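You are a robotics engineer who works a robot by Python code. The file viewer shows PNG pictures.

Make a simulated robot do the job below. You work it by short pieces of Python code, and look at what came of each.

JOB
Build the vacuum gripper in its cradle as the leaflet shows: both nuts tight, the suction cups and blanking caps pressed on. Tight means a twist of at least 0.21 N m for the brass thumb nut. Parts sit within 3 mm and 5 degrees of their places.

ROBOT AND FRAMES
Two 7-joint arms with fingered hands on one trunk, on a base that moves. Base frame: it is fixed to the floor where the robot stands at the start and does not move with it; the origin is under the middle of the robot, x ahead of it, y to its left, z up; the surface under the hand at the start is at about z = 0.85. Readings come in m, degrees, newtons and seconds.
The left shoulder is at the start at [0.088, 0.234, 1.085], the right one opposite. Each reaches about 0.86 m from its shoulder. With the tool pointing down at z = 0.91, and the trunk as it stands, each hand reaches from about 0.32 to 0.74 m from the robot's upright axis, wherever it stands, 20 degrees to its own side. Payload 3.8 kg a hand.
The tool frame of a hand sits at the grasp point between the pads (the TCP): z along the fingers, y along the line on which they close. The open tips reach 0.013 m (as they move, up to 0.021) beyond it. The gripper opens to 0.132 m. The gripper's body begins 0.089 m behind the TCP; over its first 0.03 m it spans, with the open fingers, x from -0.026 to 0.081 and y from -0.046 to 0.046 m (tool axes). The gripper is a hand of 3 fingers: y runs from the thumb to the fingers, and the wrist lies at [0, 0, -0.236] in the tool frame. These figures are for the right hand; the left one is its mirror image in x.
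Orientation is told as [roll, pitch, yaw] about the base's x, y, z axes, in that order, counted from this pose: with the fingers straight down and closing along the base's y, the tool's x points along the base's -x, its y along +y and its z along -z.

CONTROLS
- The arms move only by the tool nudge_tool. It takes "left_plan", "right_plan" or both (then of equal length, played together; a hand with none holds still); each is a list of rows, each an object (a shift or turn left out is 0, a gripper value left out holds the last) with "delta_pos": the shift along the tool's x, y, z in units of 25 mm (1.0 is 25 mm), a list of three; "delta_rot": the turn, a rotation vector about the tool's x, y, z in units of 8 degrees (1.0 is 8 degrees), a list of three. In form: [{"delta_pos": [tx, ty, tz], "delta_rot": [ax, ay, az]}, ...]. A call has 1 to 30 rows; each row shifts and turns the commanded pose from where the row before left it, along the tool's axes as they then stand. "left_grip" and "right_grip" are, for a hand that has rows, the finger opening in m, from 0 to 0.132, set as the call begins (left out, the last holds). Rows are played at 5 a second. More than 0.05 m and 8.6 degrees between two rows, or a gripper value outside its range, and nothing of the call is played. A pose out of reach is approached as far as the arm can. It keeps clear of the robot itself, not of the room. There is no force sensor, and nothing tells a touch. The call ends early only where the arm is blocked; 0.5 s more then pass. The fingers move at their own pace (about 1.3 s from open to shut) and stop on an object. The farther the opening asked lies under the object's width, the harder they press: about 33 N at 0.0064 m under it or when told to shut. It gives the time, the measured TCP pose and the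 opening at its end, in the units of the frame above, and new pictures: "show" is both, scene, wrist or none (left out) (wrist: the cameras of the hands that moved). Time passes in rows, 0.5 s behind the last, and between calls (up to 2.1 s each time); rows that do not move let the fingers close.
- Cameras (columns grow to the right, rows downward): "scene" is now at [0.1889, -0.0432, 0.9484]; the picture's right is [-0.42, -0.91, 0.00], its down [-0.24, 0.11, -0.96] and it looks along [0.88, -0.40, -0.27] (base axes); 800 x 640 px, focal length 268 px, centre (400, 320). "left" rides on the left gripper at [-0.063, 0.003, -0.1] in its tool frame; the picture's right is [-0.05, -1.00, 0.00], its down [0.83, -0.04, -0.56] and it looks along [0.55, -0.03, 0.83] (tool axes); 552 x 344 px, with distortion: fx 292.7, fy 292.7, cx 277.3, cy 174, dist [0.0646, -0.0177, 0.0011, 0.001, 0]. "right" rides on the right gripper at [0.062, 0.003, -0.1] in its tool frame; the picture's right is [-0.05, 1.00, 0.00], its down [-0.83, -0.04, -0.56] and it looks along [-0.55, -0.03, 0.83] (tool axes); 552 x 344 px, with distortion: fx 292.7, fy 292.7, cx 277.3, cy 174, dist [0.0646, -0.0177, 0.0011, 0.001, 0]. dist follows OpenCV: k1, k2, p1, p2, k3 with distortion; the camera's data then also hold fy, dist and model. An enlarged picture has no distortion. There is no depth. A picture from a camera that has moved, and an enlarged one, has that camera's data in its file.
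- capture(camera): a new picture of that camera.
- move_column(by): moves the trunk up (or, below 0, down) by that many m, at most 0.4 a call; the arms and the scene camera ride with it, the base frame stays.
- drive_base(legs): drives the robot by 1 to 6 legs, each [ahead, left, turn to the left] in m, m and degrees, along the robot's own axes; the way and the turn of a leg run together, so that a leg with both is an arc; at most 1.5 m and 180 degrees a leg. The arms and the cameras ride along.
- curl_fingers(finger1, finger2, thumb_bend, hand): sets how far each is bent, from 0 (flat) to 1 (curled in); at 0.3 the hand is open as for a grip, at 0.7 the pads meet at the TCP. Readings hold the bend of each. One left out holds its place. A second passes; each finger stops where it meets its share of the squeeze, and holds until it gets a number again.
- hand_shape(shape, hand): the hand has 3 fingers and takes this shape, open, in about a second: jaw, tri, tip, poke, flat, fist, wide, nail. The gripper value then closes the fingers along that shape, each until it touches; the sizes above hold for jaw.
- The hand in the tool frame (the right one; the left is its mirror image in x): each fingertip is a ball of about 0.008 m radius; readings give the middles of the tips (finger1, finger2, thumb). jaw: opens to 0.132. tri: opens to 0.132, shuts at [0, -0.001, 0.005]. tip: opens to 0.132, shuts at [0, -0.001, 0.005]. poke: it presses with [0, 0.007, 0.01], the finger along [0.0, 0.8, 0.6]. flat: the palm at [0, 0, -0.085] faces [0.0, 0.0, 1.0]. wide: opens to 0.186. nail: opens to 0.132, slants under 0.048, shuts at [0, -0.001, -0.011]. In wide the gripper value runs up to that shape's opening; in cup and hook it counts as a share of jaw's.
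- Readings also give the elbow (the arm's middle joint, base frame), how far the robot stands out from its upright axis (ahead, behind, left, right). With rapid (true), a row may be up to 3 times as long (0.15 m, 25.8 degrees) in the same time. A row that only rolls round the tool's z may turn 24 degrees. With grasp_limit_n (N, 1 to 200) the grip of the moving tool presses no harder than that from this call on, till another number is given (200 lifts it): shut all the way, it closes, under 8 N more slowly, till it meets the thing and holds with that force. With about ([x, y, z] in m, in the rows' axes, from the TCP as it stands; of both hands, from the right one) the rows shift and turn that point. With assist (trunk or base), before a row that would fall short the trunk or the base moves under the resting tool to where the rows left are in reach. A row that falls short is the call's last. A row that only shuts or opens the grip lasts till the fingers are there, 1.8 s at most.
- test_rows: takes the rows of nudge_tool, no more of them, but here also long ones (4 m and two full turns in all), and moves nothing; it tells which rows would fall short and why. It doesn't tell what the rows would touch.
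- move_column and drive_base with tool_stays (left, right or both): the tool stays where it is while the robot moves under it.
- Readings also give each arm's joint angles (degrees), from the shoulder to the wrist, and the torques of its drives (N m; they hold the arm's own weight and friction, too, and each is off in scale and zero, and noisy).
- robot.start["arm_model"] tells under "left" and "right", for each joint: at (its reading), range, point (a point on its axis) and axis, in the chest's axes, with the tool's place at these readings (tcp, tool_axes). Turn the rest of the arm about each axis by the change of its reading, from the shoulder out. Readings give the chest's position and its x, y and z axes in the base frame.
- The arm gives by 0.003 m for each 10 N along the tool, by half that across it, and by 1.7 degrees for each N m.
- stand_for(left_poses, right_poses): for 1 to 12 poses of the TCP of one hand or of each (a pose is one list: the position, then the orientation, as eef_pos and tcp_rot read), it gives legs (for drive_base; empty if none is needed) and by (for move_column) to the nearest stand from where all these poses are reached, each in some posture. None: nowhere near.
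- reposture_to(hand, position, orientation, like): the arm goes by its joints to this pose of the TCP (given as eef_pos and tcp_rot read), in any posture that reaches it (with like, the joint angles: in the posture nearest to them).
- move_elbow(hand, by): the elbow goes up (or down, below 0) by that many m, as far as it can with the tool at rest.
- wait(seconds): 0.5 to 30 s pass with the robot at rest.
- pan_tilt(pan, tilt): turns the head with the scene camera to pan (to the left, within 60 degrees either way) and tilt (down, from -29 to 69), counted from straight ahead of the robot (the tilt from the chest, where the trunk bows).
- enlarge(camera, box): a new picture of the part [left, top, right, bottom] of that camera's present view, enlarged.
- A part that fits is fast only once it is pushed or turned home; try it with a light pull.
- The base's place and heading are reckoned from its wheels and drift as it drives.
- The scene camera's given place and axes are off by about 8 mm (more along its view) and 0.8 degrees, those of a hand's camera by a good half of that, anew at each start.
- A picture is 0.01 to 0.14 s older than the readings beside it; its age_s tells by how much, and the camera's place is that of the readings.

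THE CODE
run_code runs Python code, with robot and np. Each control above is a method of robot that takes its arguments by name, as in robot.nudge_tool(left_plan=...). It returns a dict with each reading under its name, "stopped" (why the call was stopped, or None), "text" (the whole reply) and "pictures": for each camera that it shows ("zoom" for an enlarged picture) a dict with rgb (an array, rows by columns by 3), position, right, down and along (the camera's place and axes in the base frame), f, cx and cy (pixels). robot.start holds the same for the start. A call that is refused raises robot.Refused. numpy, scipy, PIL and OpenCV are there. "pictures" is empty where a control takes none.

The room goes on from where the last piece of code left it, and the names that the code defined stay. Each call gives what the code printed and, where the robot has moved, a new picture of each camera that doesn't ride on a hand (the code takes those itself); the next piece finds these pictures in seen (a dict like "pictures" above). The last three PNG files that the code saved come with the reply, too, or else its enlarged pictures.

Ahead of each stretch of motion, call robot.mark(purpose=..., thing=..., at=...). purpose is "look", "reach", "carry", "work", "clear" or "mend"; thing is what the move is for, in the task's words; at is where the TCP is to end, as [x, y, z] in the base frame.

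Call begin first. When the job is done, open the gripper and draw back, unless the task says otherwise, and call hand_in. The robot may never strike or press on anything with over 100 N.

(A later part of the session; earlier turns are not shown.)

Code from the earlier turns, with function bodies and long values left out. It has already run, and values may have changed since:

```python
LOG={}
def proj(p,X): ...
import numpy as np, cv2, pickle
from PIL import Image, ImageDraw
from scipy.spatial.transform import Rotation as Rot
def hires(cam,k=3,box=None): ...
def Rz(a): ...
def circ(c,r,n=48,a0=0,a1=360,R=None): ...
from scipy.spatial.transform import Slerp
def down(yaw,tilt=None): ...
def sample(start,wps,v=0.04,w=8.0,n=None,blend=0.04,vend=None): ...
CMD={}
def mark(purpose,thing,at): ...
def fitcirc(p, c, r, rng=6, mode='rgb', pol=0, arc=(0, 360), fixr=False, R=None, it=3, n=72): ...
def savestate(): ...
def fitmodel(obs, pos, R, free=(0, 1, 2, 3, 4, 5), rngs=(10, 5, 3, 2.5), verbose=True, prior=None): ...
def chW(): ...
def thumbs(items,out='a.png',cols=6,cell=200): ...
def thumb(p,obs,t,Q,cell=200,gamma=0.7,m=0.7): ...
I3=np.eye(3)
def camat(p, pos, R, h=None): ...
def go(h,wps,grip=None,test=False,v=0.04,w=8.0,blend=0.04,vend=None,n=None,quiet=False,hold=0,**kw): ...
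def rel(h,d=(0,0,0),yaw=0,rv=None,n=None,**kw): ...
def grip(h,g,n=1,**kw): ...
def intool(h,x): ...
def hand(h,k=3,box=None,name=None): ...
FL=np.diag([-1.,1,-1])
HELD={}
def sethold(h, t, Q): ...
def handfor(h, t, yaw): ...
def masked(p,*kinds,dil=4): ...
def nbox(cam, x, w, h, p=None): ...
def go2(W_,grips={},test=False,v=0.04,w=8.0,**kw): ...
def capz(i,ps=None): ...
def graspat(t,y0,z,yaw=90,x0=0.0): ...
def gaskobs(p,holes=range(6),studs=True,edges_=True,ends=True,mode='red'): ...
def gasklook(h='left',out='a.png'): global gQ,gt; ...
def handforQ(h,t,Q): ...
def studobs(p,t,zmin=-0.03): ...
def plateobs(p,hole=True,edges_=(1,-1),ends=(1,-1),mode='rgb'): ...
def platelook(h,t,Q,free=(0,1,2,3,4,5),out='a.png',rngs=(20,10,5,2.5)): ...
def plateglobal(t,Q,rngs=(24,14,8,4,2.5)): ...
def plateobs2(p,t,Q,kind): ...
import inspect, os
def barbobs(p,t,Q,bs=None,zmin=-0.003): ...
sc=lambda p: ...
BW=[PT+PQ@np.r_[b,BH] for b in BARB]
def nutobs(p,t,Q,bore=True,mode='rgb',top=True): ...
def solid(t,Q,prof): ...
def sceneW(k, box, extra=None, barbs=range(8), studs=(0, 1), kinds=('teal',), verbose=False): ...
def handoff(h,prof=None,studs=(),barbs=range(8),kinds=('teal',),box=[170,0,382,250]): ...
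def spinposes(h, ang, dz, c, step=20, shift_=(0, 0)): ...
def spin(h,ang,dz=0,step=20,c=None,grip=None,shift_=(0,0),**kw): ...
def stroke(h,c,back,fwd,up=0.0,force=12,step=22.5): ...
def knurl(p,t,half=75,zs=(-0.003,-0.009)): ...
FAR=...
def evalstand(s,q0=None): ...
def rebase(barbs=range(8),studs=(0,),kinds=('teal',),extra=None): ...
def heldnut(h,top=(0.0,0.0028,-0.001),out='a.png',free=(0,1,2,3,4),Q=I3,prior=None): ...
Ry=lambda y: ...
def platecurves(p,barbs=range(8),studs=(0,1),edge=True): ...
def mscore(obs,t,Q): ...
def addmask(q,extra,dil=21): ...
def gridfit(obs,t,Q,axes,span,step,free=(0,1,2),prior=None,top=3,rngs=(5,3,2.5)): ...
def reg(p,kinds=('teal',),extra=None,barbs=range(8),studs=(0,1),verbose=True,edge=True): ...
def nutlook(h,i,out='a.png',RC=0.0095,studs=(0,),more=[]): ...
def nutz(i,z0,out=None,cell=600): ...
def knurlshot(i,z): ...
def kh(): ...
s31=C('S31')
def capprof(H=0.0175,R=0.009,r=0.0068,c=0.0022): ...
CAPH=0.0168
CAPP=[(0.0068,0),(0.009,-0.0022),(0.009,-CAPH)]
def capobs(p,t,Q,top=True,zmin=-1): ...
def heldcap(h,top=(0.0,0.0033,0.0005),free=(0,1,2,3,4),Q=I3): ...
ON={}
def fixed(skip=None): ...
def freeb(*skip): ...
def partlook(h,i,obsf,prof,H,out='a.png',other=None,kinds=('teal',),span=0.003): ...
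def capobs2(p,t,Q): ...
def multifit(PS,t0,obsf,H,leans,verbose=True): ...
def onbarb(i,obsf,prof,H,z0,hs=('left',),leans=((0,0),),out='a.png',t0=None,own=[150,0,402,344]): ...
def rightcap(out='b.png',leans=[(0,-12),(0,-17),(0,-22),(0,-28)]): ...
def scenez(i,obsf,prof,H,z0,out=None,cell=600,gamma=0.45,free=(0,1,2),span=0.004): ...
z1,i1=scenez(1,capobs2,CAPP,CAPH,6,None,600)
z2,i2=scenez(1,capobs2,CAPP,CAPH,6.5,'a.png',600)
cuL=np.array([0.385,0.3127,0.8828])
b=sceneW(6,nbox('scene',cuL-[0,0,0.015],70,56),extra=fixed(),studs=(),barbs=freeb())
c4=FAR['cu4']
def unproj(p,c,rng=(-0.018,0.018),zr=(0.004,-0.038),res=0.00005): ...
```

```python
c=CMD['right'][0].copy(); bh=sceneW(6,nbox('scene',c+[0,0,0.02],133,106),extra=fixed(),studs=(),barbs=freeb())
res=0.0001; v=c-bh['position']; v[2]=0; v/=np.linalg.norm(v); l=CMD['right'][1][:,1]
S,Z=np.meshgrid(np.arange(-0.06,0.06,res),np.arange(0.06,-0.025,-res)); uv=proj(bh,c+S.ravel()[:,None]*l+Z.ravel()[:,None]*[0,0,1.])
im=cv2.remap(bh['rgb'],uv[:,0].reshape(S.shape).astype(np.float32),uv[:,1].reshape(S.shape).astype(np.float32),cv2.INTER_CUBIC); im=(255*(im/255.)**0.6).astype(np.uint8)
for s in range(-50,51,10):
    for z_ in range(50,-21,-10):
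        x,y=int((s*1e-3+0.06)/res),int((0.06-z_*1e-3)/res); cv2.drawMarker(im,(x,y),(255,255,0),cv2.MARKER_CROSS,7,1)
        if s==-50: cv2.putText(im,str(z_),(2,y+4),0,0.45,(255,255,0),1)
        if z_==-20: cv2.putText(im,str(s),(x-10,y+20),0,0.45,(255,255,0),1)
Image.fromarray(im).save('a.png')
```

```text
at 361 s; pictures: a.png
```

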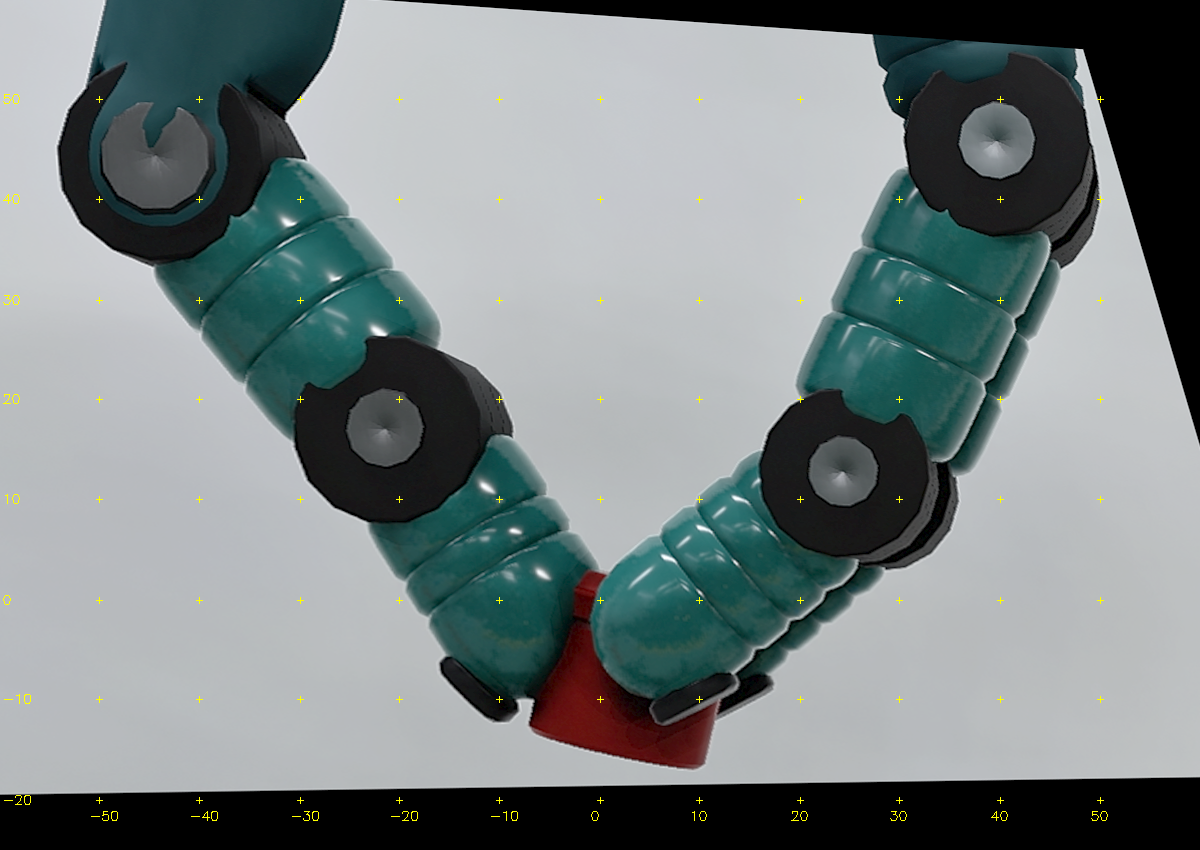

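```python
for n_,v_ in LOG.items():
    r=v_['r']
    if 'right_shape' in r: print(n_,r['t'],r['right_shape'],r['right_finger_gap'],r['right_bend'],(np.array(r['right_fingertips'])*1e3).round(1).tolist())
print(os.listdir('pics')[:5],len(os.listdir('pics')))
```

```text
s0 0.0 jaw 0.1318 [0.3, 0.3, 0.3] [[11.8, 74.3, 5.3], [-12.3, 73.8, 5.0], [-0.4, -74.3, 4.0]]
h0left 0.0 jaw 0.1318 [0.3, 0.3, 0.3] [[11.8, 74.3, 5.3], [-12.3, 73.8, 5.0], [-0.4, -74.3, 4.0]]
h0right 0.0 jaw 0.1318 [0.3, 0.3, 0.3] [[11.8, 74.3, 5.3], [-12.3, 73.8, 5.0], [-0.4, -74.3, 4.0]]
s1 1.2 jaw 0.1318 [0.3, 0.3, 0.3] [[11.8, 74.3, 5.3], [-12.3, 73.8, 5.0], [-0.4, -74.3, 4.0]]
s2 3.0 jaw 0.1318 [0.3, 0.3, 0.3] [[11.8, 74.3, 5.3], [-12.3, 73.8, 5.0], [-0.4, -74.3, 4.0]]
s3 6.4 jaw 0.1318 [0.3, 0.3, 0.3] [[11.8, 74.3, 5.3], [-12.3, 73.8, 5.0], [-0.4, -74.3, 4.0]]
h3left 6.4 jaw 0.1318 [0.3, 0.3, 0.3] [[11.8, 74.3, 5.3], [-12.3, 73.8, 5.0], [-0.4, -74.3, 4.0]]
h3right 6.4 jaw 0.1318 [0.3, 0.3, 0.3] [[11.8, 74.3, 5.3], [-12.3, 73.8, 5.0], [-0.4, -74.3, 4.0]]
S3 6.4 jaw 0.1318 [0.3, 0.3, 0.3] [[11.8, 74.3, 5.3], [-12.3, 73.8, 5.0], [-0.4, -74.3, 4.0]]
H3L 6.4 jaw 0.1318 [0.3, 0.3, 0.3] [[11.8, 74.3, 5.3], [-12.3, 73.8, 5.0], [-0.4, -74.3, 4.0]]
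H3R 6.4 jaw 0.1318 [0.3, 0.3, 0.3] [[11.8, 74.3, 5.3], [-12.3, 73.8, 5.0], [-0.4, -74.3, 4.0]]
s4 8.8 jaw 0.1318 [0.3, 0.3, 0.3] [[11.8, 74.3, 5.3], [-12.3, 73.8, 5.0], [-0.4, -74.3, 4.0]]
h4left 8.8 jaw 0.1318 [0.3, 0.3, 0.3] [[11.8, 74.3, 5.3], [-12.3, 73.8, 5.0], [-0.4, -74.3, 4.0]]
h4right 8.8 jaw 0.1318 [0.3, 0.3, 0.3] [[11.8, 74.3, 5.3], [-12.3, 73.8, 5.0], [-0.4, -74.3, 4.0]]
S4 8.8 jaw 0.1318 [0.3, 0.3, 0.3] [[11.8, 74.3, 5.3], [-12.3, 73.8, 5.0], [-0.4, -74.3, 4.0]]
H4L 8.8 jaw 0.1318 [0.3, 0.3, 0.3] [[11.8, 74.3, 5.3], [-12.3, 73.8, 5.0], [-0.4, -74.3, 4.0]]
H4R 8.8 jaw 0.1318 [0.3, 0.3, 0.3] [[11.8, 74.3, 5.3], [-12.3, 73.8, 5.0], [-0.4, -74.3, 4.0]]
H5L 14.0 jaw 0.1318 [0.3, 0.3, 0.3] [[11.8, 74.3, 5.3], [-12.3, 73.8, 5.0], [-0.4, -74.3, 4.0]]
S5 14.0 jaw 0.1318 [0.3, 0.3, 0.3] [[11.8, 74.3, 5.3], [-12.3, 73.8, 5.0], [-0.4, -74.3, 4.0]]
H6L 16.1 jaw 0.1318 [0.3, 0.3, 0.3] [[11.8, 74.3, 5.3], [-12.3, 73.8, 5.0], [-0.4, -74.3, 4.0]]
S6 16.1 jaw 0.1318 [0.3, 0.3, 0.3] [[11.8, 74.3, 5.3], [-12.3, 73.8, 5.0], [-0.4, -74.3, 4.0]]
S7 20.6 jaw 0.1318 [0.3, 0.3, 0.3] [[11.8, 74.3, 5.3], [-12.3, 73.8, 5.0], [-0.4, -74.3, 4.0]]
H7L 20.6 jaw 0.1318 [0.3, 0.3, 0.3] [[11.8, 74.3, 5.3], [-12.3, 73.8, 5.0], [-0.4, -74.3, 4.0]]
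S8 24.5 jaw 0.1318 [0.3, 0.3, 0.3] [[11.8, 74.3, 5.3], [-12.3, 73.8, 5.0], [-0.4, -74.3, 4.0]]
H8L 24.5 jaw 0.1318 [0.3, 0.3, 0.3] [[11.8, 74.3, 5.3], [-12.3, 73.8, 5.0], [-0.4, -74.3, 4.0]]
S9 25.8 jaw 0.1318 [0.3, 0.3, 0.3] [[11.8, 74.3, 5.3], [-12.3, 73.8, 5.0], [-0.4, -74.3, 4.0]]
S10 27.0 jaw 0.1318 [0.3, 0.3, 0.3] [[11.8, 74.3, 5.3], [-12.3, 73.8, 5.0], [-0.4, -74.3, 4.0]]
H11R 35.4 tri 0.1318 [0.3, 0.3, 0.3] [[11.8, 74.3, 5.3], [-12.3, 73.8, 5.0], [-0.4, -74.3, 4.0]]
H11Rz 35.4 tri 0.1318 [0.3, 0.3, 0.3] [[11.8, 74.3, 5.3], [-12.3, 73.8, 5.0], [-0.4, -74.3, 4.0]]
S12 35.4 tri 0.1318 [0.3, 0.3, 0.3] [[11.8, 74.3, 5.3], [-12.3, 73.8, 5.0], [-0.4, -74.3, 4.0]]
H12L 35.4 tri 0.1318 [0.3, 0.3, 0.3] [[11.8, 74.3, 5.3], [-12.3, 73.8, 5.0], [-0.4, -74.3, 4.0]]
H13R 37.1 tri 0.0458 [0.59, 0.59, 0.52] [[11.8, 25.2, 5.7], [-12.6, 25.0, 5.8], [-0.6, -38.7, 5.0]]
H14R 37.9 tri 0.022 [0.69, 0.69, 0.64] [[12.3, 12.4, 2.1], [-12.0, 11.9, 2.4], [0.0, -13.3, -0.2]]
H15R 39.9 tri 0.0406 [0.58, 0.58, 0.57] [[12.4, 27.5, 5.9], [-11.5, 28.2, 5.1], [0.0, -29.3, 4.1]]
H16R 41.2 tri 0.0406 [0.58, 0.58, 0.57] [[12.4, 27.5, 5.9], [-11.5, 28.2, 5.1], [0.0, -29.3, 4.1]]
H17R 41.2 tri 0.0406 [0.58, 0.58, 0.57] [[12.4, 27.5, 5.9], [-11.5, 28.2, 5.1], [0.0, -29.3, 4.1]]
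H18R 41.2 tri 0.0406 [0.58, 0.58, 0.57] [[12.4, 27.5, 5.9], [-11.5, 28.2, 5.1], [0.0, -29.3, 4.1]]
H19R 43.5 tri 0.0042 [0.69, 0.7, 0.67] [[12.0, 9.1, 5.9], [-11.7, 6.6, 4.9], [0.2, -12.3, 4.1]]
S20 47.7 tri 0.0045 [0.69, 0.7, 0.67] [[12.0, 9.1, 3.9], [-11.8, 8.4, 5.1], [0.2, -12.3, 4.1]]
H20R 47.7 tri 0.0045 [0.69, 0.7, 0.67] [[12.0, 9.1, 3.9], [-11.8, 8.4, 5.1], [0.2, -12.3, 4.1]]
H20L 47.7 tri 0.0045 [0.69, 0.7, 0.67] [[12.0, 9.1, 3.9], [-11.8, 8.4, 5.1], [0.2, -12.3, 4.1]]
S21 62.6 tri 0.0343 [0.59, 0.6, 0.6] [[12.9, 25.0, 5.9], [-12.0, 24.3, 5.6], [0.1, -25.7, 4.4]]
H22R 68.8 tri 0.0343 [0.59, 0.6, 0.6] [[12.9, 25.0, 5.9], [-12.0, 24.3, 5.6], [0.1, -25.7, 4.4]]
S23 89.0 tri 0.004 [0.7, 0.67, 0.69] [[11.3, 7.6, 4.9], [-11.9, 11.6, 5.2], [-0.1, -9.8, 3.7]]
H24L 128.7 tri 0.0342 [0.59, 0.59, 0.6] [[12.3, 26.5, 4.7], [-12.1, 25.8, 6.0], [0.4, -27.1, 3.3]]
S24 128.7 tri 0.0342 [0.59, 0.59, 0.6] [[12.3, 26.5, 4.7], [-12.1, 25.8, 6.0], [0.4, -27.1, 3.3]]
H25L 131.9 tri 0.0342 [0.59, 0.59, 0.6] [[12.3, 26.5, 4.7], [-12.1, 25.8, 6.0], [0.4, -27.1, 3.3]]
S25 131.9 tri 0.0342 [0.59, 0.59, 0.6] [[12.3, 26.5, 4.7], [-12.1, 25.8, 6.0], [0.4, -27.1, 3.3]]
S26 146.1 tri 0.0342 [0.59, 0.59, 0.6] [[12.3, 26.5, 4.7], [-12.1, 25.8, 6.0], [0.4, -27.1, 3.3]]
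S27 154.3 tri 0.0342 [0.59, 0.59, 0.6] [[12.3, 26.5, 4.7], [-12.1, 25.8, 6.0], [0.4, -27.1, 3.3]]
H27L 154.3 tri 0.0342 [0.59, 0.59, 0.6] [[12.3, 26.5, 4.7], [-12.1, 25.8, 6.0], [0.4, -27.1, 3.3]]
S27z 154.3 tri 0.0342 [0.59, 0.59, 0.6] [[12.3, 26.5, 4.7], [-12.1, 25.8, 6.0], [0.4, -27.1, 3.3]]
S28 172.6 tri 0.0342 [0.59, 0.59, 0.6] [[12.3, 26.5, 4.7], [-12.1, 25.8, 6.0], [0.4, -27.1, 3.3]]
H28R 172.6 tri 0.0342 [0.59, 0.59, 0.6] [[12.3, 26.5, 4.7], [-12.1, 25.8, 6.0], [0.4, -27.1, 3.3]]
H29R 175.7 tri 0.0377 [0.58, 0.58, 0.59] [[12.1, 27.7, 6.2], [-11.6, 27.8, 4.9], [0.8, -29.9, 4.3]]
H30R 181.3 tri 0.0192 [0.64, 0.65, 0.64] [[11.6, 19.2, 5.0], [-12.1, 17.0, 5.1], [-0.4, -18.4, 4.0]]
S30 181.3 tri 0.0192 [0.64, 0.65, 0.64] [[11.6, 19.2, 5.0], [-12.1, 17.0, 5.1], [-0.4, -18.4, 4.0]]
S31 236.3 tri 0.0408 [0.58, 0.58, 0.58] [[12.6, 27.9, 4.5], [-12.5, 29.2, 5.3], [-0.1, -28.1, 4.3]]
H32R 245.8 tri 0.0408 [0.58, 0.58, 0.58] [[12.6, 27.9, 4.5], [-12.5, 29.2, 5.3], [-0.1, -28.1, 4.3]]
H33R 344.9 tri 0.035 [0.6, 0.6, 0.59] [[12.0, 25.3, 4.9], [-12.6, 25.5, 4.5], [0.2, -26.3, 4.6]]
H33L 344.9 tri 0.035 [0.6, 0.6, 0.59] [[12.0, 25.3, 4.9], [-12.6, 25.5, 4.5], [0.2, -26.3, 4.6]]
['1779_zoom.png', '1725_zoom.png', '1844_zoom.png', '011_zoom.png', '2301_scene.json'] 4268
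at 361 s; pictures: none, as the robot has not moved
```

```python
code='''
CUPH=0.032; CUPP=[(0.013,0),(0.0124,-0.017),(0.009,-0.032)]
def mouthpose(h,m,yaw,H,frac=1.0):
    Rf=handfor(h,m,yaw)[1]; R=Slerp([0,1],Rot.from_matrix([down(yaw),Rf]))(frac).as_matrix()
    return np.array(m)-R@(HELD[h][0]+HELD[h][1]@[0,0,-H]),R
'''
open('lib48.py','w').write(code); exec(code)
ex=fixed(); tR,QR=rightcap(out='b.png'); 
R=CMD['right'][1]; HELD['right']=(R.T@(tR-CMD['right'][0]),R.T@QR@Rz(178))
pos,R=mouthpose('right',BW[6]+[0,0,0.005],230,CAPH,0.7); print(pos,R[:,2])
cuL=np.array([0.3852,0.3118,0.8825]); gL=graspat(cuL,0.0025,cuL[2]+0.03,yaw=45); pL=CMD['left'][0]
wL=[(pL+[0,0,0.07],down(50),0.04),(gL+[0,-0.03,0.085],down(46),0.05),(gL,down(45))]
wR=[([0.48,0.0,1.03],down(195),0.05),(pos+[0.01,0,0.045],R,0.03),(pos,R)]
go2({'right':wR,'left':wL},test=True)
PO={h:sample(CMD[h],w_,n=14) for h,w_ in (('right',wR),('left',wL))}
for a_,b_ in zip(PO['right'],PO['left']): print(a_[0].round(3),b_[0].round(3),round(np.linalg.norm((a_[0]-b_[0])[:2]),3))
```

```text
pose [ 0.56   -0.0055  1.0414] rot [12.82 -1.43  0.15] res [0.7, 0.3, -0.1, -0.2, 0.6, 0.3, 1.2] inl 0.64
[ 0.2242  5.4798 -1.3992] [ -1.3965 -12.7135]
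[0.3498 0.0112 0.9486] [ 0.1124 -0.1095 -0.9876]
12 every row is in reach
[0.551 0.    1.039] [0.323 0.054 0.948] 0.234
[0.533 0.    1.037] [0.323 0.054 0.971] 0.217
[0.507 0.    1.033] [0.326 0.066 1.   ] 0.192
[0.48  0.001 1.028] [0.335 0.096 1.005] 0.173
[0.462 0.002 1.024] [0.344 0.127 1.004] 0.172
[0.445 0.003 1.019] [0.353 0.159 1.003] 0.181
[0.426 0.005 1.014] [0.362 0.19  1.001] 0.196
[0.408 0.007 1.008] [0.37  0.221 1.   ] 0.218
[0.39  0.008 1.003] [0.379 0.253 0.996] 0.244
[0.374 0.01  0.996] [0.385 0.28  0.98 ] 0.27
[0.36  0.011 0.983] [0.387 0.296 0.952] 0.286
[0.353 0.011 0.965] [0.387 0.304 0.931] 0.294
[0.351 0.011 0.954] [0.387 0.308 0.919] 0.299
[0.35  0.011 0.949] [0.387 0.31  0.912] 0.301
at 361 s; pictures: scene, b.png
```

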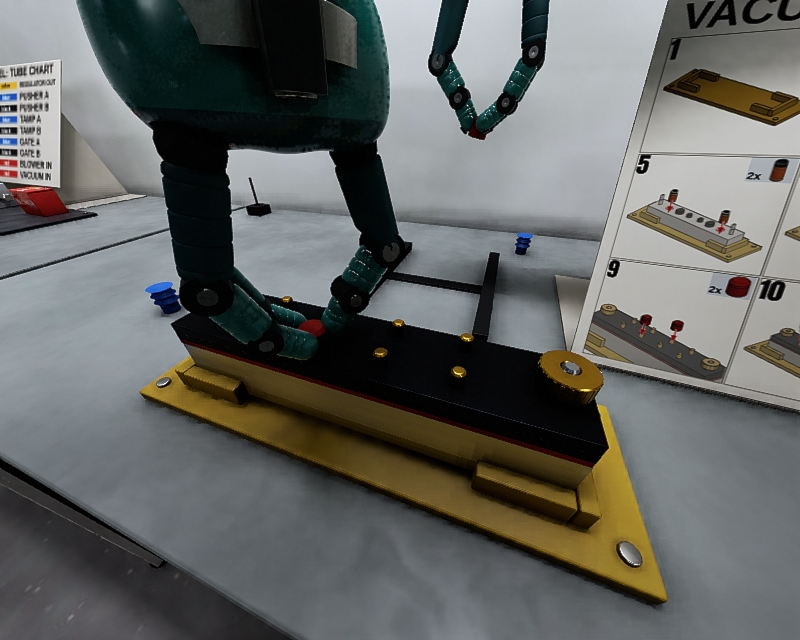

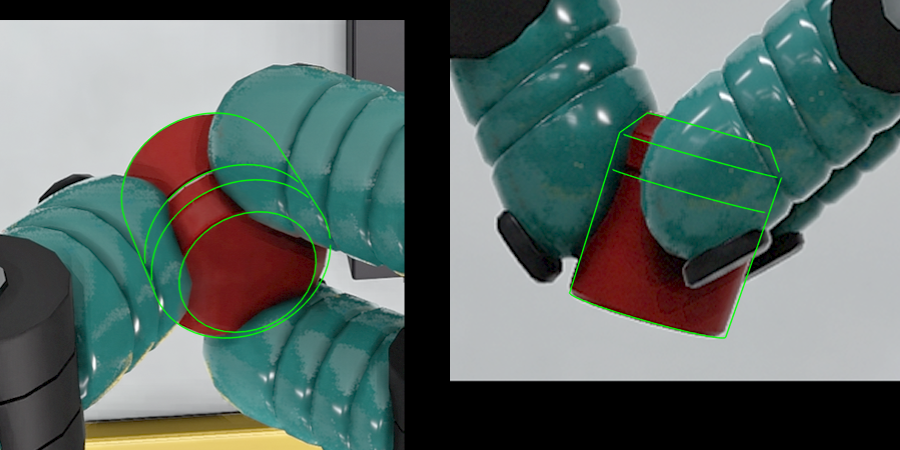

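```python
mark('clear','blanking cap',pL+[0,0,0.07])
grip('left',0.037,grasp_limit_n=12)
mark('carry','blanking cap',pos-[0,0,0.012])
go2({'right':wR,'left':wL},v=0.035)
z1,i1=scenez(1,capobs2,CAPP,CAPH,6,'b.png',500)
t,Q,d=partlook('right',6,capobs2,CAPP,CAPH)
```

```text
left cmd [0.323  0.0536 0.937 ] yaw 50.0 read-cmd [ 2.2 -1.  -1.8] [-0.1  0.1  0. ] gap 0.0356 rows None t 362.2  
   q [102.5, 20.6, -80.3, 100.4, -88.3, 84.4, 10.1] tq [13.85, 4.24, 8.12, -1.08, -0.13, 0.21, 0.04] elbow [0.12 0.25 1.21] tips [[-11.8, 25.2, 4.2], [12.7, 25.8, 5.5], [0.0, -27.1, 3.4]]
right cmd [0.3498 0.0112 0.9486] yaw -130.1 read-cmd [ 0.3 -2.  -2.4] [-0.   0.2  0.1] gap 0.0035 rows 14 t 365.5  
   q [87.5, 52.2, -71.6, 128.4, -89.6, 96.9, 4.9] tq [15.62, 5.58, 7.94, -0.4, -0.04, 0.1, -0.02] elbow [ 0.55 -0.16  1.19] tips [[12.2, 9.2, 4.7], [-12.2, 8.6, 3.8], [-0.1, -8.3, 3.0]]
left cmd [0.387  0.31   0.9125] yaw 45.0 read-cmd [ 1.3 -0.5 -1.6] [ 0.1 -0.1 -0.2] gap 0.0357 rows 14 t 365.5  
   q [95.2, 23.5, -78.8, 53.1, -87.9, 83.9, -47.1] tq [18.22, 5.46, 5.86, -0.24, -0.21, 0.1, 0.2] elbow [0.09 0.27 1.18] tips [[-11.8, 25.2, 4.2], [12.7, 25.8, 5.5], [0.0, -27.1, 3.4]]
barb 1 top over barb mm 6.14 gap 0.44 across 0.1 lean across 0.3
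hand off aim [ 0.28 -0.76 -2.15]
top-barb: hand [ 1.08 -1.82 18.9 ] scene [ 0.85 -1.63 18.75] both [ 1.04 -2.32 18.78] BOTTOM [ 0.08 -0.84  2.07] lean [ 3.28 -5.05]
at 365 s; pictures: scene, b.png, a.png
```

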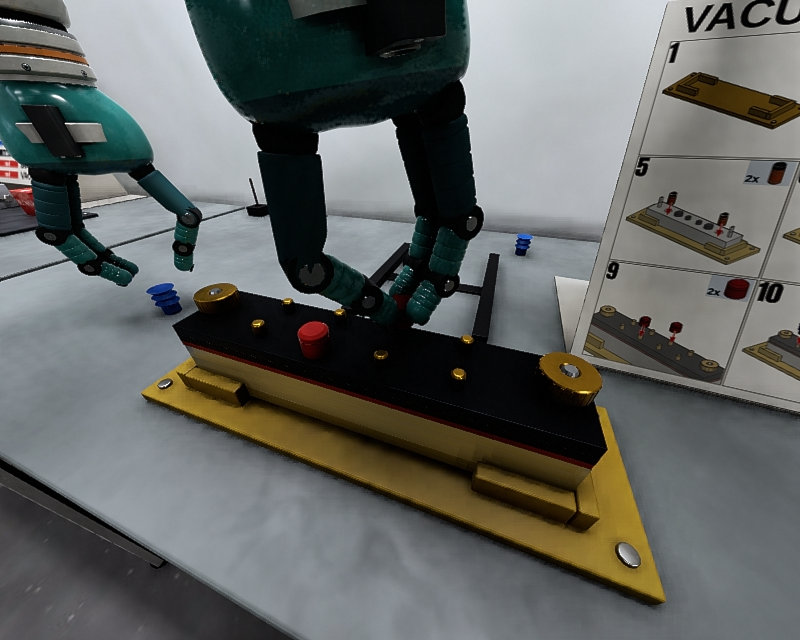

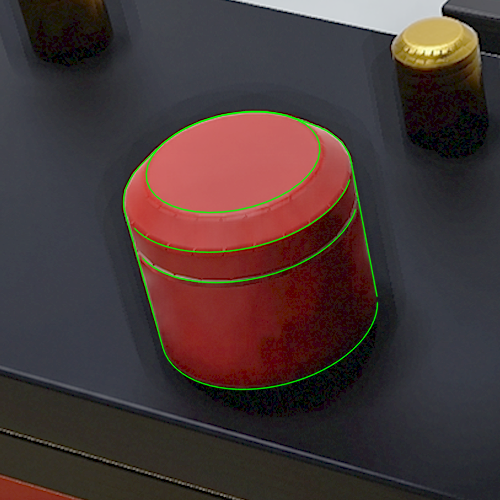

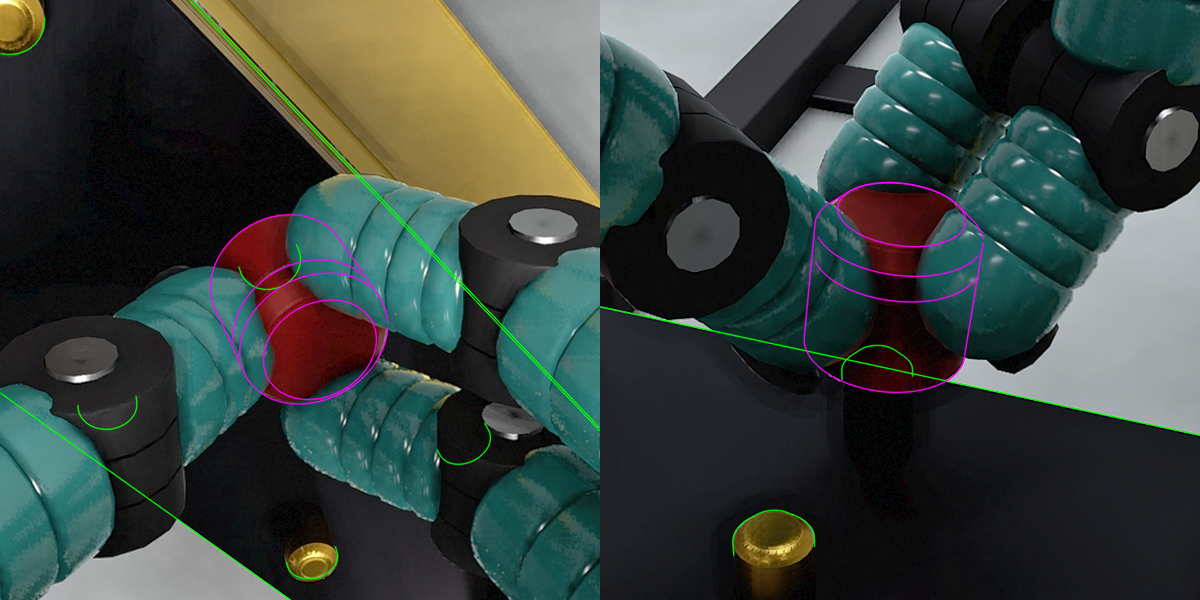

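```python
p,R=CMD['right']
go('right',[(p+np.array([0,0.45,-1.0])*1e-3,R,0),(p+np.array([-0.2,0.7,-7.0])*1e-3,R)],n=5)
t,Q,d=partlook('right',6,capobs2,CAPP,CAPH)
```

```text
right cmd [0.3496 0.0119 0.9416] yaw -130.1 read-cmd [ 0.2 -0.9 -0.9] [-0.1  0.1  0.1] gap 0.0035 rows 5 t 366.7  
   q [86.9, 51.7, -72.1, 128.2, -90.6, 96.6, 5.0] tq [15.76, 4.98, 7.62, -0.47, -0.03, -0.09, -0.06] elbow [ 0.55 -0.16  1.19] tips [[12.2, 9.2, 4.7], [-12.2, 8.6, 3.8], [-0.1, -8.3, 3.0]]
hand off aim [-0.04 -0.36 -0.92]
top-barb: hand [ 1.03 -0.83 13.83] scene [ 0.57 -1.32 13.56] both [ 1.11 -1.31 13.15] BOTTOM [-0.05 -0.18 -3.57] lean [ 3.96 -3.84]
at 367 s; pictures: scene, a.png
```

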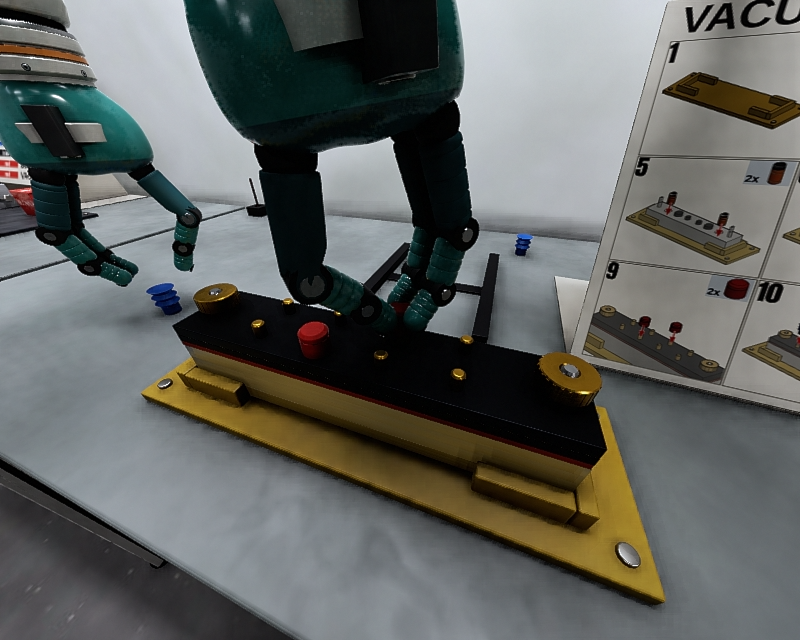

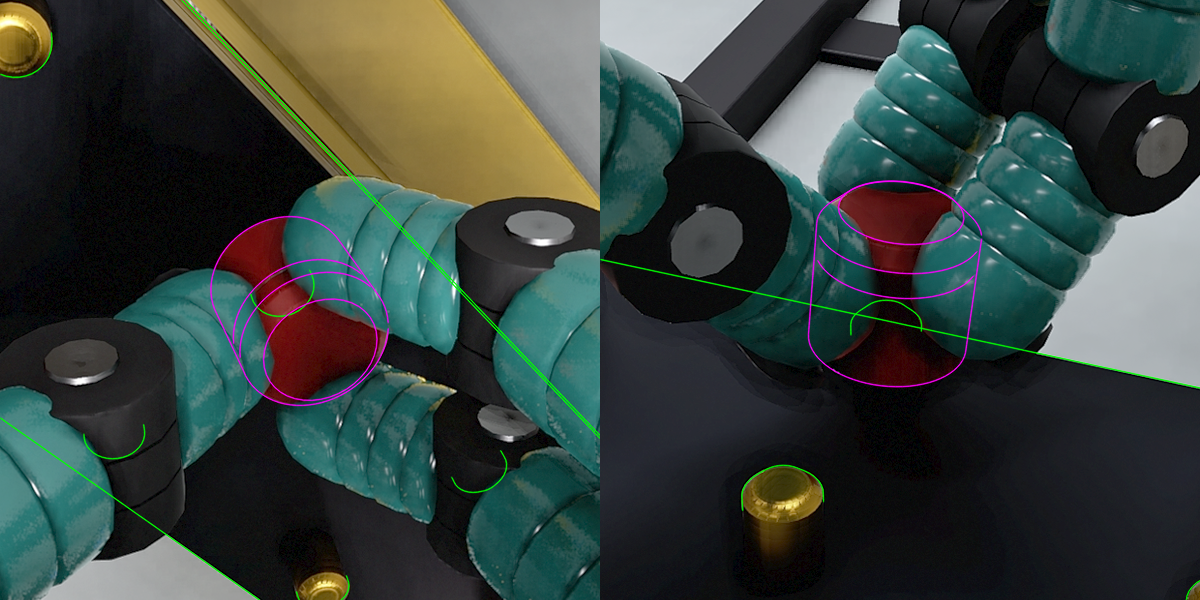

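```python
mark('work','blanking cap',BW[6]+[0,0,0.006])
grip('right',0.031,grasp_limit_n=22)
z,_=scenez(6,capobs2,CAPP,CAPH,7.5,'b.png',500)
R=down(230); pos=BW[6]+[0,0,z*1e-3]-R@[0.0002,0.003,0.0007]-np.array([0,-0.0004,-0.0012])
if z<9:
    go('right',[(pos,R)],n=3)
    tL,QL=onbarb(6,capobs2,CAPP,CAPH,z,hs=('right',))
    pt=masked(hand('right',5,[222,112,332,222]),'teal'); t1,_=fitmodel(capobs2(pt,tL,I3),tL,I3,free=(0,1,2),rngs=(20,10,5,2.5)); print(intool('right',t1)*1e3)
```

```text
right cmd [0.3496 0.0119 0.9416] yaw -130.1 read-cmd [ 0.1 -0.8 -0.9] [-0.   0.2  0.1] gap 0.0326 rows None t 368.1  
   q [86.9, 51.7, -72.1, 128.2, -90.6, 96.6, 5.0] tq [16.4, 5.19, 7.91, -0.34, -0.02, 0.15, -0.04] elbow [ 0.55 -0.16  1.19] tips [[12.5, 23.6, 5.1], [-11.6, 24.2, 4.8], [-1.2, -23.9, 4.6]]
barb 6 top over barb mm 7.62 gap 1.92 across -0.12 lean across 0.0
right cmd [0.3507 0.0111 0.9386] yaw -130.0 read-cmd [-0.2 -0.6  0.2] [-0.1 -0.1  0. ] gap 0.0323 rows 3 t 369.0  
   q [82.1, 58.4, -68.5, 132.0, -92.5, 89.1, 1.2] tq [15.2, 5.58, 8.13, 0.03, -0.05, -0.03, -0.06] elbow [ 0.57 -0.2   1.18] tips [[12.5, 23.6, 5.1], [-11.6, 24.2, 4.8], [-0.4, -24.6, 4.2]]
right off aim [-0.48 -0.45 -1.28]
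top [ 0.   -0.12  7.59] mouth [-0.05 -0.18 -9.21] gap over plate 1.89 lean [0.2 0.2]
pose [0.3537 0.0093 0.9383] rot [0. 0. 0.] res [0.1, 0.8, 0.5, 0.0] inl 0.77
[0.6074 3.3909 0.3579]
at 369 s; pictures: scene, b.png, a.png
```

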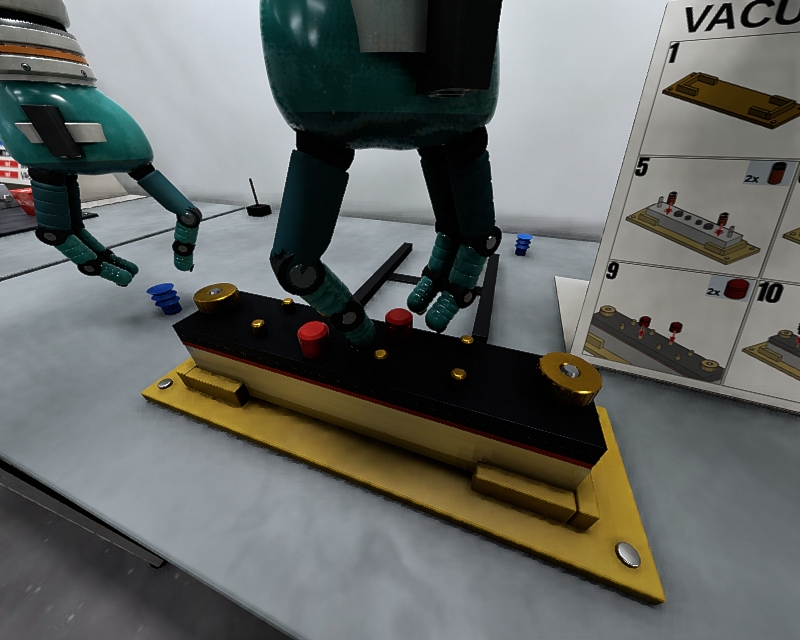

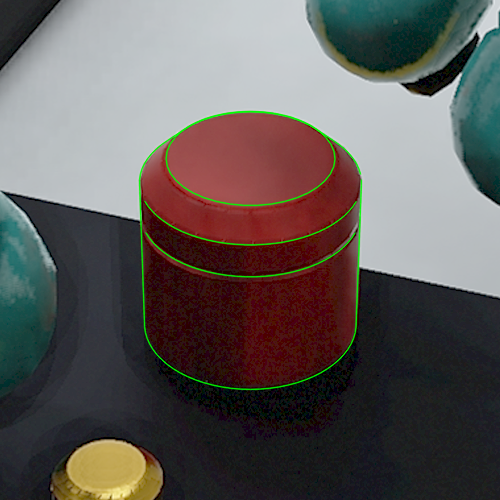

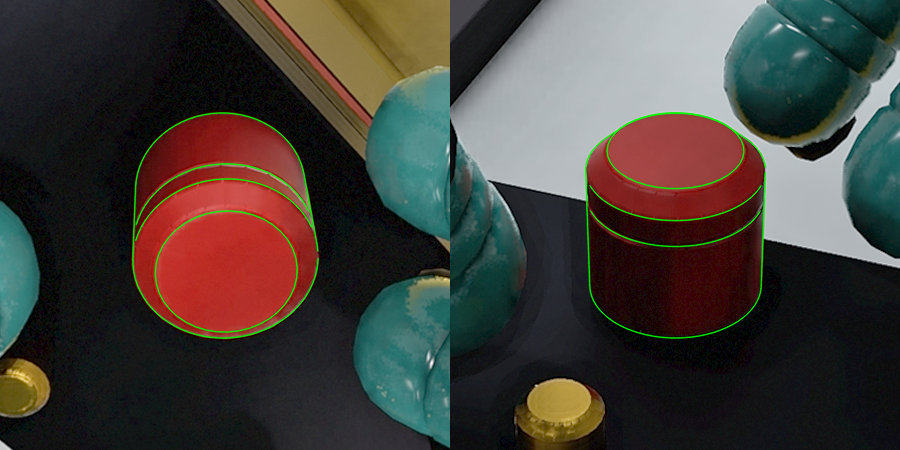

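```python
grip('right',0.0,grasp_limit_n=22)
z0,i0=scenez(6,capobs2,CAPP,CAPH,8,None,450)
rel('right',(0,0,-9),n=5)
z1,i1=scenez(6,capobs2,CAPP,CAPH,6.5,None,450); thumbs([i0,i1],'a.png',cell=450)
```

```text
right cmd [0.3507 0.0111 0.9386] yaw -130.0 read-cmd [ 0.7 -1.  -0.5] [-0.1 -0.1  0. ] gap 0.0089 rows None t 370.5  
   q [82.2, 58.3, -68.5, 132.0, -92.5, 89.1, 1.3] tq [15.16, 5.53, 7.51, -0.4, -0.22, 0.31, 0.0] elbow [ 0.56 -0.2   1.18] tips [[12.4, 14.4, 4.6], [-11.6, 10.7, 5.1], [0.4, -11.3, 3.3]]
barb 6 top over barb mm 8.48 gap 2.78 across -0.68 lean across -1.8
right cmd [0.3507 0.0111 0.9296] yaw -130.0 read-cmd [-1.  -0.9  3.5] [ 0.1 -0.3  0.1] gap 0.0101 rows 5 t 371.7  
   q [81.8, 57.9, -68.9, 131.8, -93.4, 89.1, 1.5] tq [11.47, 4.14, 4.17, -0.91, -0.35, -0.05, 0.05] elbow [ 0.56 -0.2   1.18] tips [[11.8, 13.5, 4.0], [-11.5, 8.8, 5.0], [0.4, -11.3, 3.3]]
barb 6 top over barb mm 6.41 gap 0.71 across -0.15 lean across -0.6
at 372 s; pictures: scene, a.png
```

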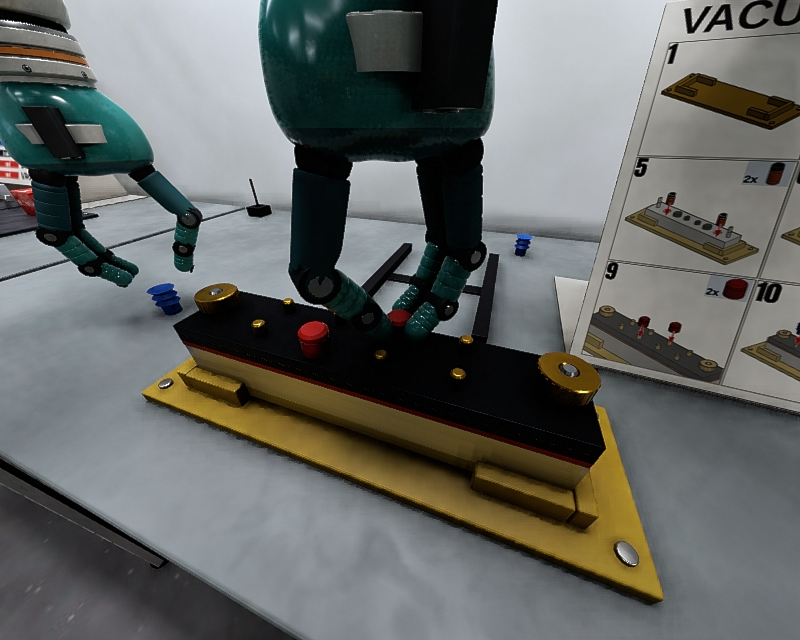

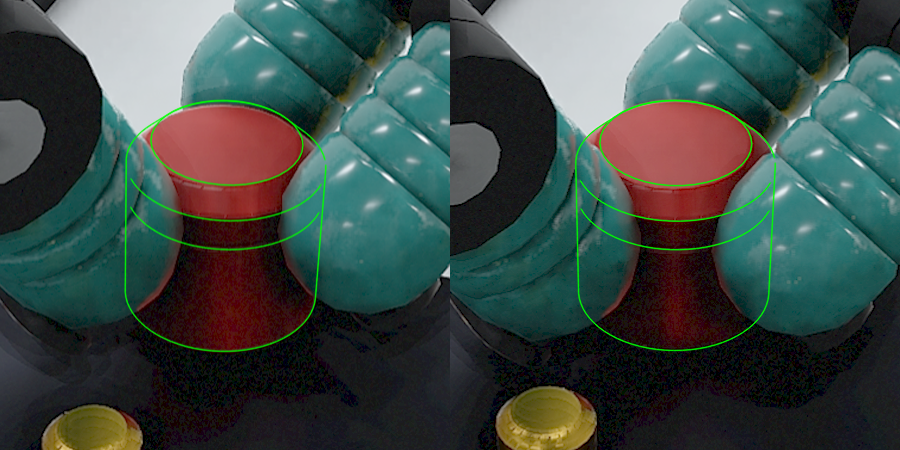

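```python
rel('right',(0,0,-2.5),n=2)
z1,i1=scenez(6,capobs2,CAPP,CAPH,6.2,None,450)
ims=[i1]
if z1<6.35:
    rel('right',(0,0,9),n=4)
    z2,i2=scenez(6,capobs2,CAPP,CAPH,6.5,None,450); ims.append(i2)
thumbs(ims,'a.png',cell=450)
```

```text
right cmd [0.3507 0.0111 0.9271] yaw -130.0 read-cmd [-2.2 -0.6  6.6] [ 0.1 -0.5  0.1] gap 0.0102 rows 2 t 372.2  
   q [81.7, 57.8, -68.9, 131.8, -93.6, 89.1, 1.5] tq [9.75, 3.47, 3.25, -0.86, -0.43, -0.18, -0.1] elbow [ 0.56 -0.2   1.18] tips [[11.9, 15.1, 4.4], [-11.5, 8.8, 5.0], [0.1, -10.1, 2.8]]
barb 6 top over barb mm 6.4 gap 0.7 across -0.11 lean across -0.5
at 372 s; pictures: scene, a.png
```

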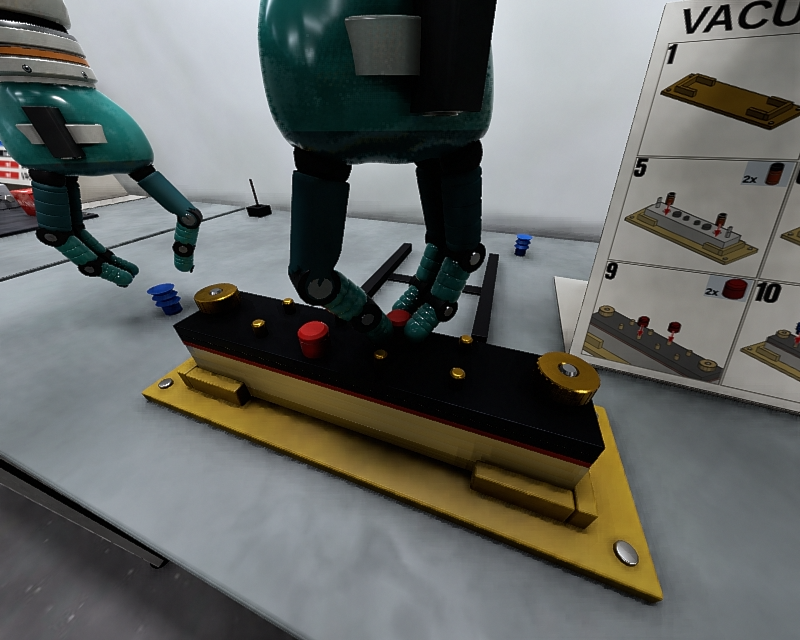

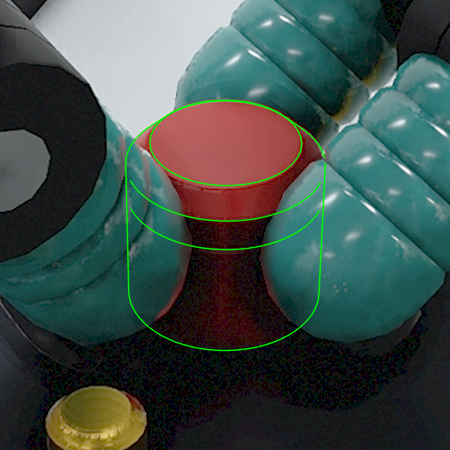

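```python
rel('right',(0,0,9),n=4)
z2,i2=scenez(6,capobs2,CAPP,CAPH,6.5,'a.png',500)
```

```text
right cmd [0.3507 0.0111 0.9361] yaw -130.0 read-cmd [-0.9 -0.4 -1.6] [-0.1 -0.1  0. ] gap 0.0102 rows 4 t 373.2  
   q [81.9, 57.9, -68.7, 131.8, -93.0, 89.2, 1.5] tq [15.67, 7.22, 8.18, -0.58, -0.34, 0.34, -0.1] elbow [ 0.56 -0.2   1.18] tips [[11.9, 15.1, 4.4], [-12.3, 9.3, 4.1], [0.1, -10.1, 2.8]]
barb 6 top over barb mm 6.47 gap 0.77 across -0.19 lean across -0.6
at 373 s; pictures: scene, a.png
```

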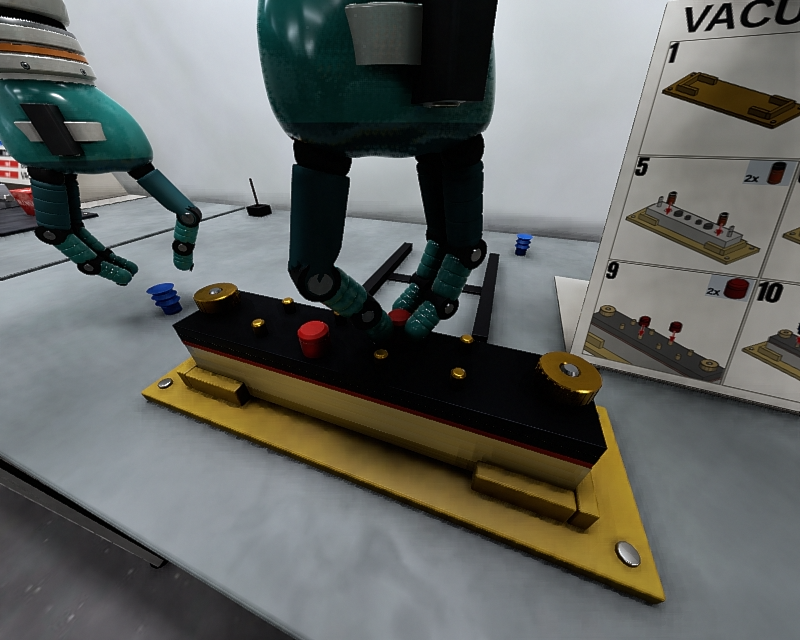

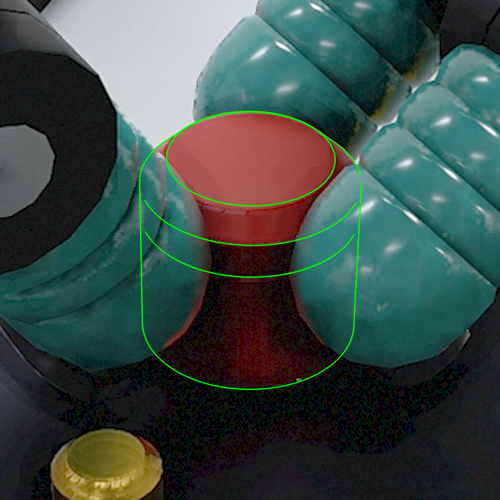

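```python
mark('clear','blanking cap',CMD['right'][0]+[0,0,0.07])
grip('right',0.034,grasp_limit_n=12)
z2,i2=scenez(6,capobs2,CAPP,CAPH,6.3,None,450)
code='''
CUPR=[(0.013,0),(0.0124,-0.009),(0.0124,-0.017),(0.009,-0.032)]
CUPF=[(0.013,0),(0.0085,-0.005),(0.0124,-0.009),(0.0085,-0.013),(0.0124,-0.017),(0.0085,-0.021),(0.009,-0.0215),(0.009,-0.032)]
def hidden(p,t,Q,A,tol=0.00025):
    # which points of the cup lie behind its own body
    c=Q.T@(p['position']-t); s=np.linspace(0.0006,0.05,110); D=c-A; D/=np.linalg.norm(D,axis=1)[:,None]
    X_=A[:,None,:]+s[None,:,None]*D[:,None,:]; zz=X_[...,2]; rr=np.hypot(X_[...,0],X_[...,1])
    pr=np.interp(-zz,[-q[1] for q in CUPF],[q[0] for q in CUPF],left=0,right=0)
    return np.any(rr<pr-tol,axis=1)
def runs(A,k,m=4):
    if k.all(): return [A]
    s=np.argmin(k); A=np.roll(A,-s,0); k=np.roll(k,-s); R_=np.split(np.arange(len(k)),np.where(np.diff(k.astype(int)))[0]+1)
    return [A[r] for r in R_ if k[r[0]] and len(r)>=m]
def cupobs(p,t,Q):
    o=[]
    for r,z in ((0.0129,0),(0.0124,-0.009),(0.0124,-0.017),(0.0089,-0.032)):
        A=circ([0,0,z],r,91)[:-1]; o+=[(p,a,'blue' if z in(0,-0.032) else 'rgb') for a in runs(A,~hidden(p,t,Q,A))]
    c=Q.T@(p['position']-t); a=np.arctan2(c[1],c[0])
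    for sg in (1,-1):
        b=a+sg*np.arccos(min(1,0.009/np.hypot(c[0],c[1]))); A=np.array([[0.0089*np.cos(b),0.0089*np.sin(b),z] for z in np.linspace(-0.022,-0.0315,14)]); k=~hidden(p,t,Q,A)
        if k.sum()>3: o.append((p,A[k],'blue'))
    return o
def findcup(h,t,out='a.png',free=(0,1,2),span=0.004):
    p=masked(hand(h,4,nbox(h,np.array(t)-[0,0,0.012],160,140)),'teal')
    t,_=gridfit(cupobs(p,t,I3),t,I3,(np.array([1.,0,0]),np.array([0,1.,0])),span,0.0005,prior=[.01,.01,.001,1,1,1])
    obs=cupobs(p,t,I3); t,Q=fitmodel(obs,t,I3,free=free,rngs=(4,2.5)); print('in tool',(intool(h,t)*1e3).round(2))
    im=thumb(p,obs,t,Q,450,gamma=0.7,m=1.0)
    if out: Image.fromarray(im).save(out)
    return t,im
def heldcup(h,top=None,free=(0,1,2,3,4)):
    z=hires(h,4,[207,105,345,235]); pt=masked(camat(z,np.zeros(3),FL),'teal',dil=3); pt['own']=True
    t,Q=(np.array([0,0.0027,0.0]),I3) if top is None else top
    t,Q=gridfit(cupobs(pt,t,Q)[:1],t,Q,(pt['right'],pt['down']),0.004,0.0004,prior=[.001]*6); best=None
    for a in (0,4,-4,8,12):
        Q1=Rot.from_rotvec(np.radians([-a,0,0])).as_matrix()@Q; t1=t
        for rg in ((10,6),(4,2.5)): t1,Q1=fitmodel(cupobs(pt,t1,Q1),t1,Q1,free=free,rngs=rg,verbose=False)
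        s=mscore(cupobs(pt,t1,Q1),t1,Q1)
        if best is None or s>best[0]: best=(s,t1,Q1)
    s,t,Q=best; obs=cupobs(pt,t,Q); print(h,'cup in hand mm',(t*1e3).round(2),'lean',np.degrees(Q[:2,2]).round(1),'score',round(s,2))
    sethold(h,t,Q); return thumb(pt,obs,t,Q,450,gamma=0.6,m=0.9)
def again(h): return (FL@HELD[h][0],FL@HELD[h][1])
'''
open('lib49.py','w').write(code); exec(code)
tcL,i3=findcup('left',cuL,None); thumbs([i2,i3],'a.png',cell=450)
```

```text
right cmd [0.3507 0.0111 0.9361] yaw -130.0 read-cmd [ 0.6 -0.5 -1.2] [ 0.  -0.1  0. ] gap 0.0337 rows None t 374.6  
   q [81.9, 58.0, -68.6, 131.9, -93.0, 89.2, 1.4] tq [15.01, 4.7, 7.36, 0.01, -0.01, 0.01, -0.05] elbow [ 0.56 -0.2   1.18] tips [[11.5, 26.5, 5.1], [-12.3, 24.8, 5.8], [-0.3, -26.4, 4.3]]
barb 6 top over barb mm 6.42 gap 0.72 across -0.0 lean across 0.1
pose [0.3829 0.3134 0.8843] rot [0. 0. 0.] res [-0.1, 0.2, 0.1, -1.5] inl 0.84
in tool [ 0.5   5.31 28.23]
at 375 s; pictures: scene, a.png
```

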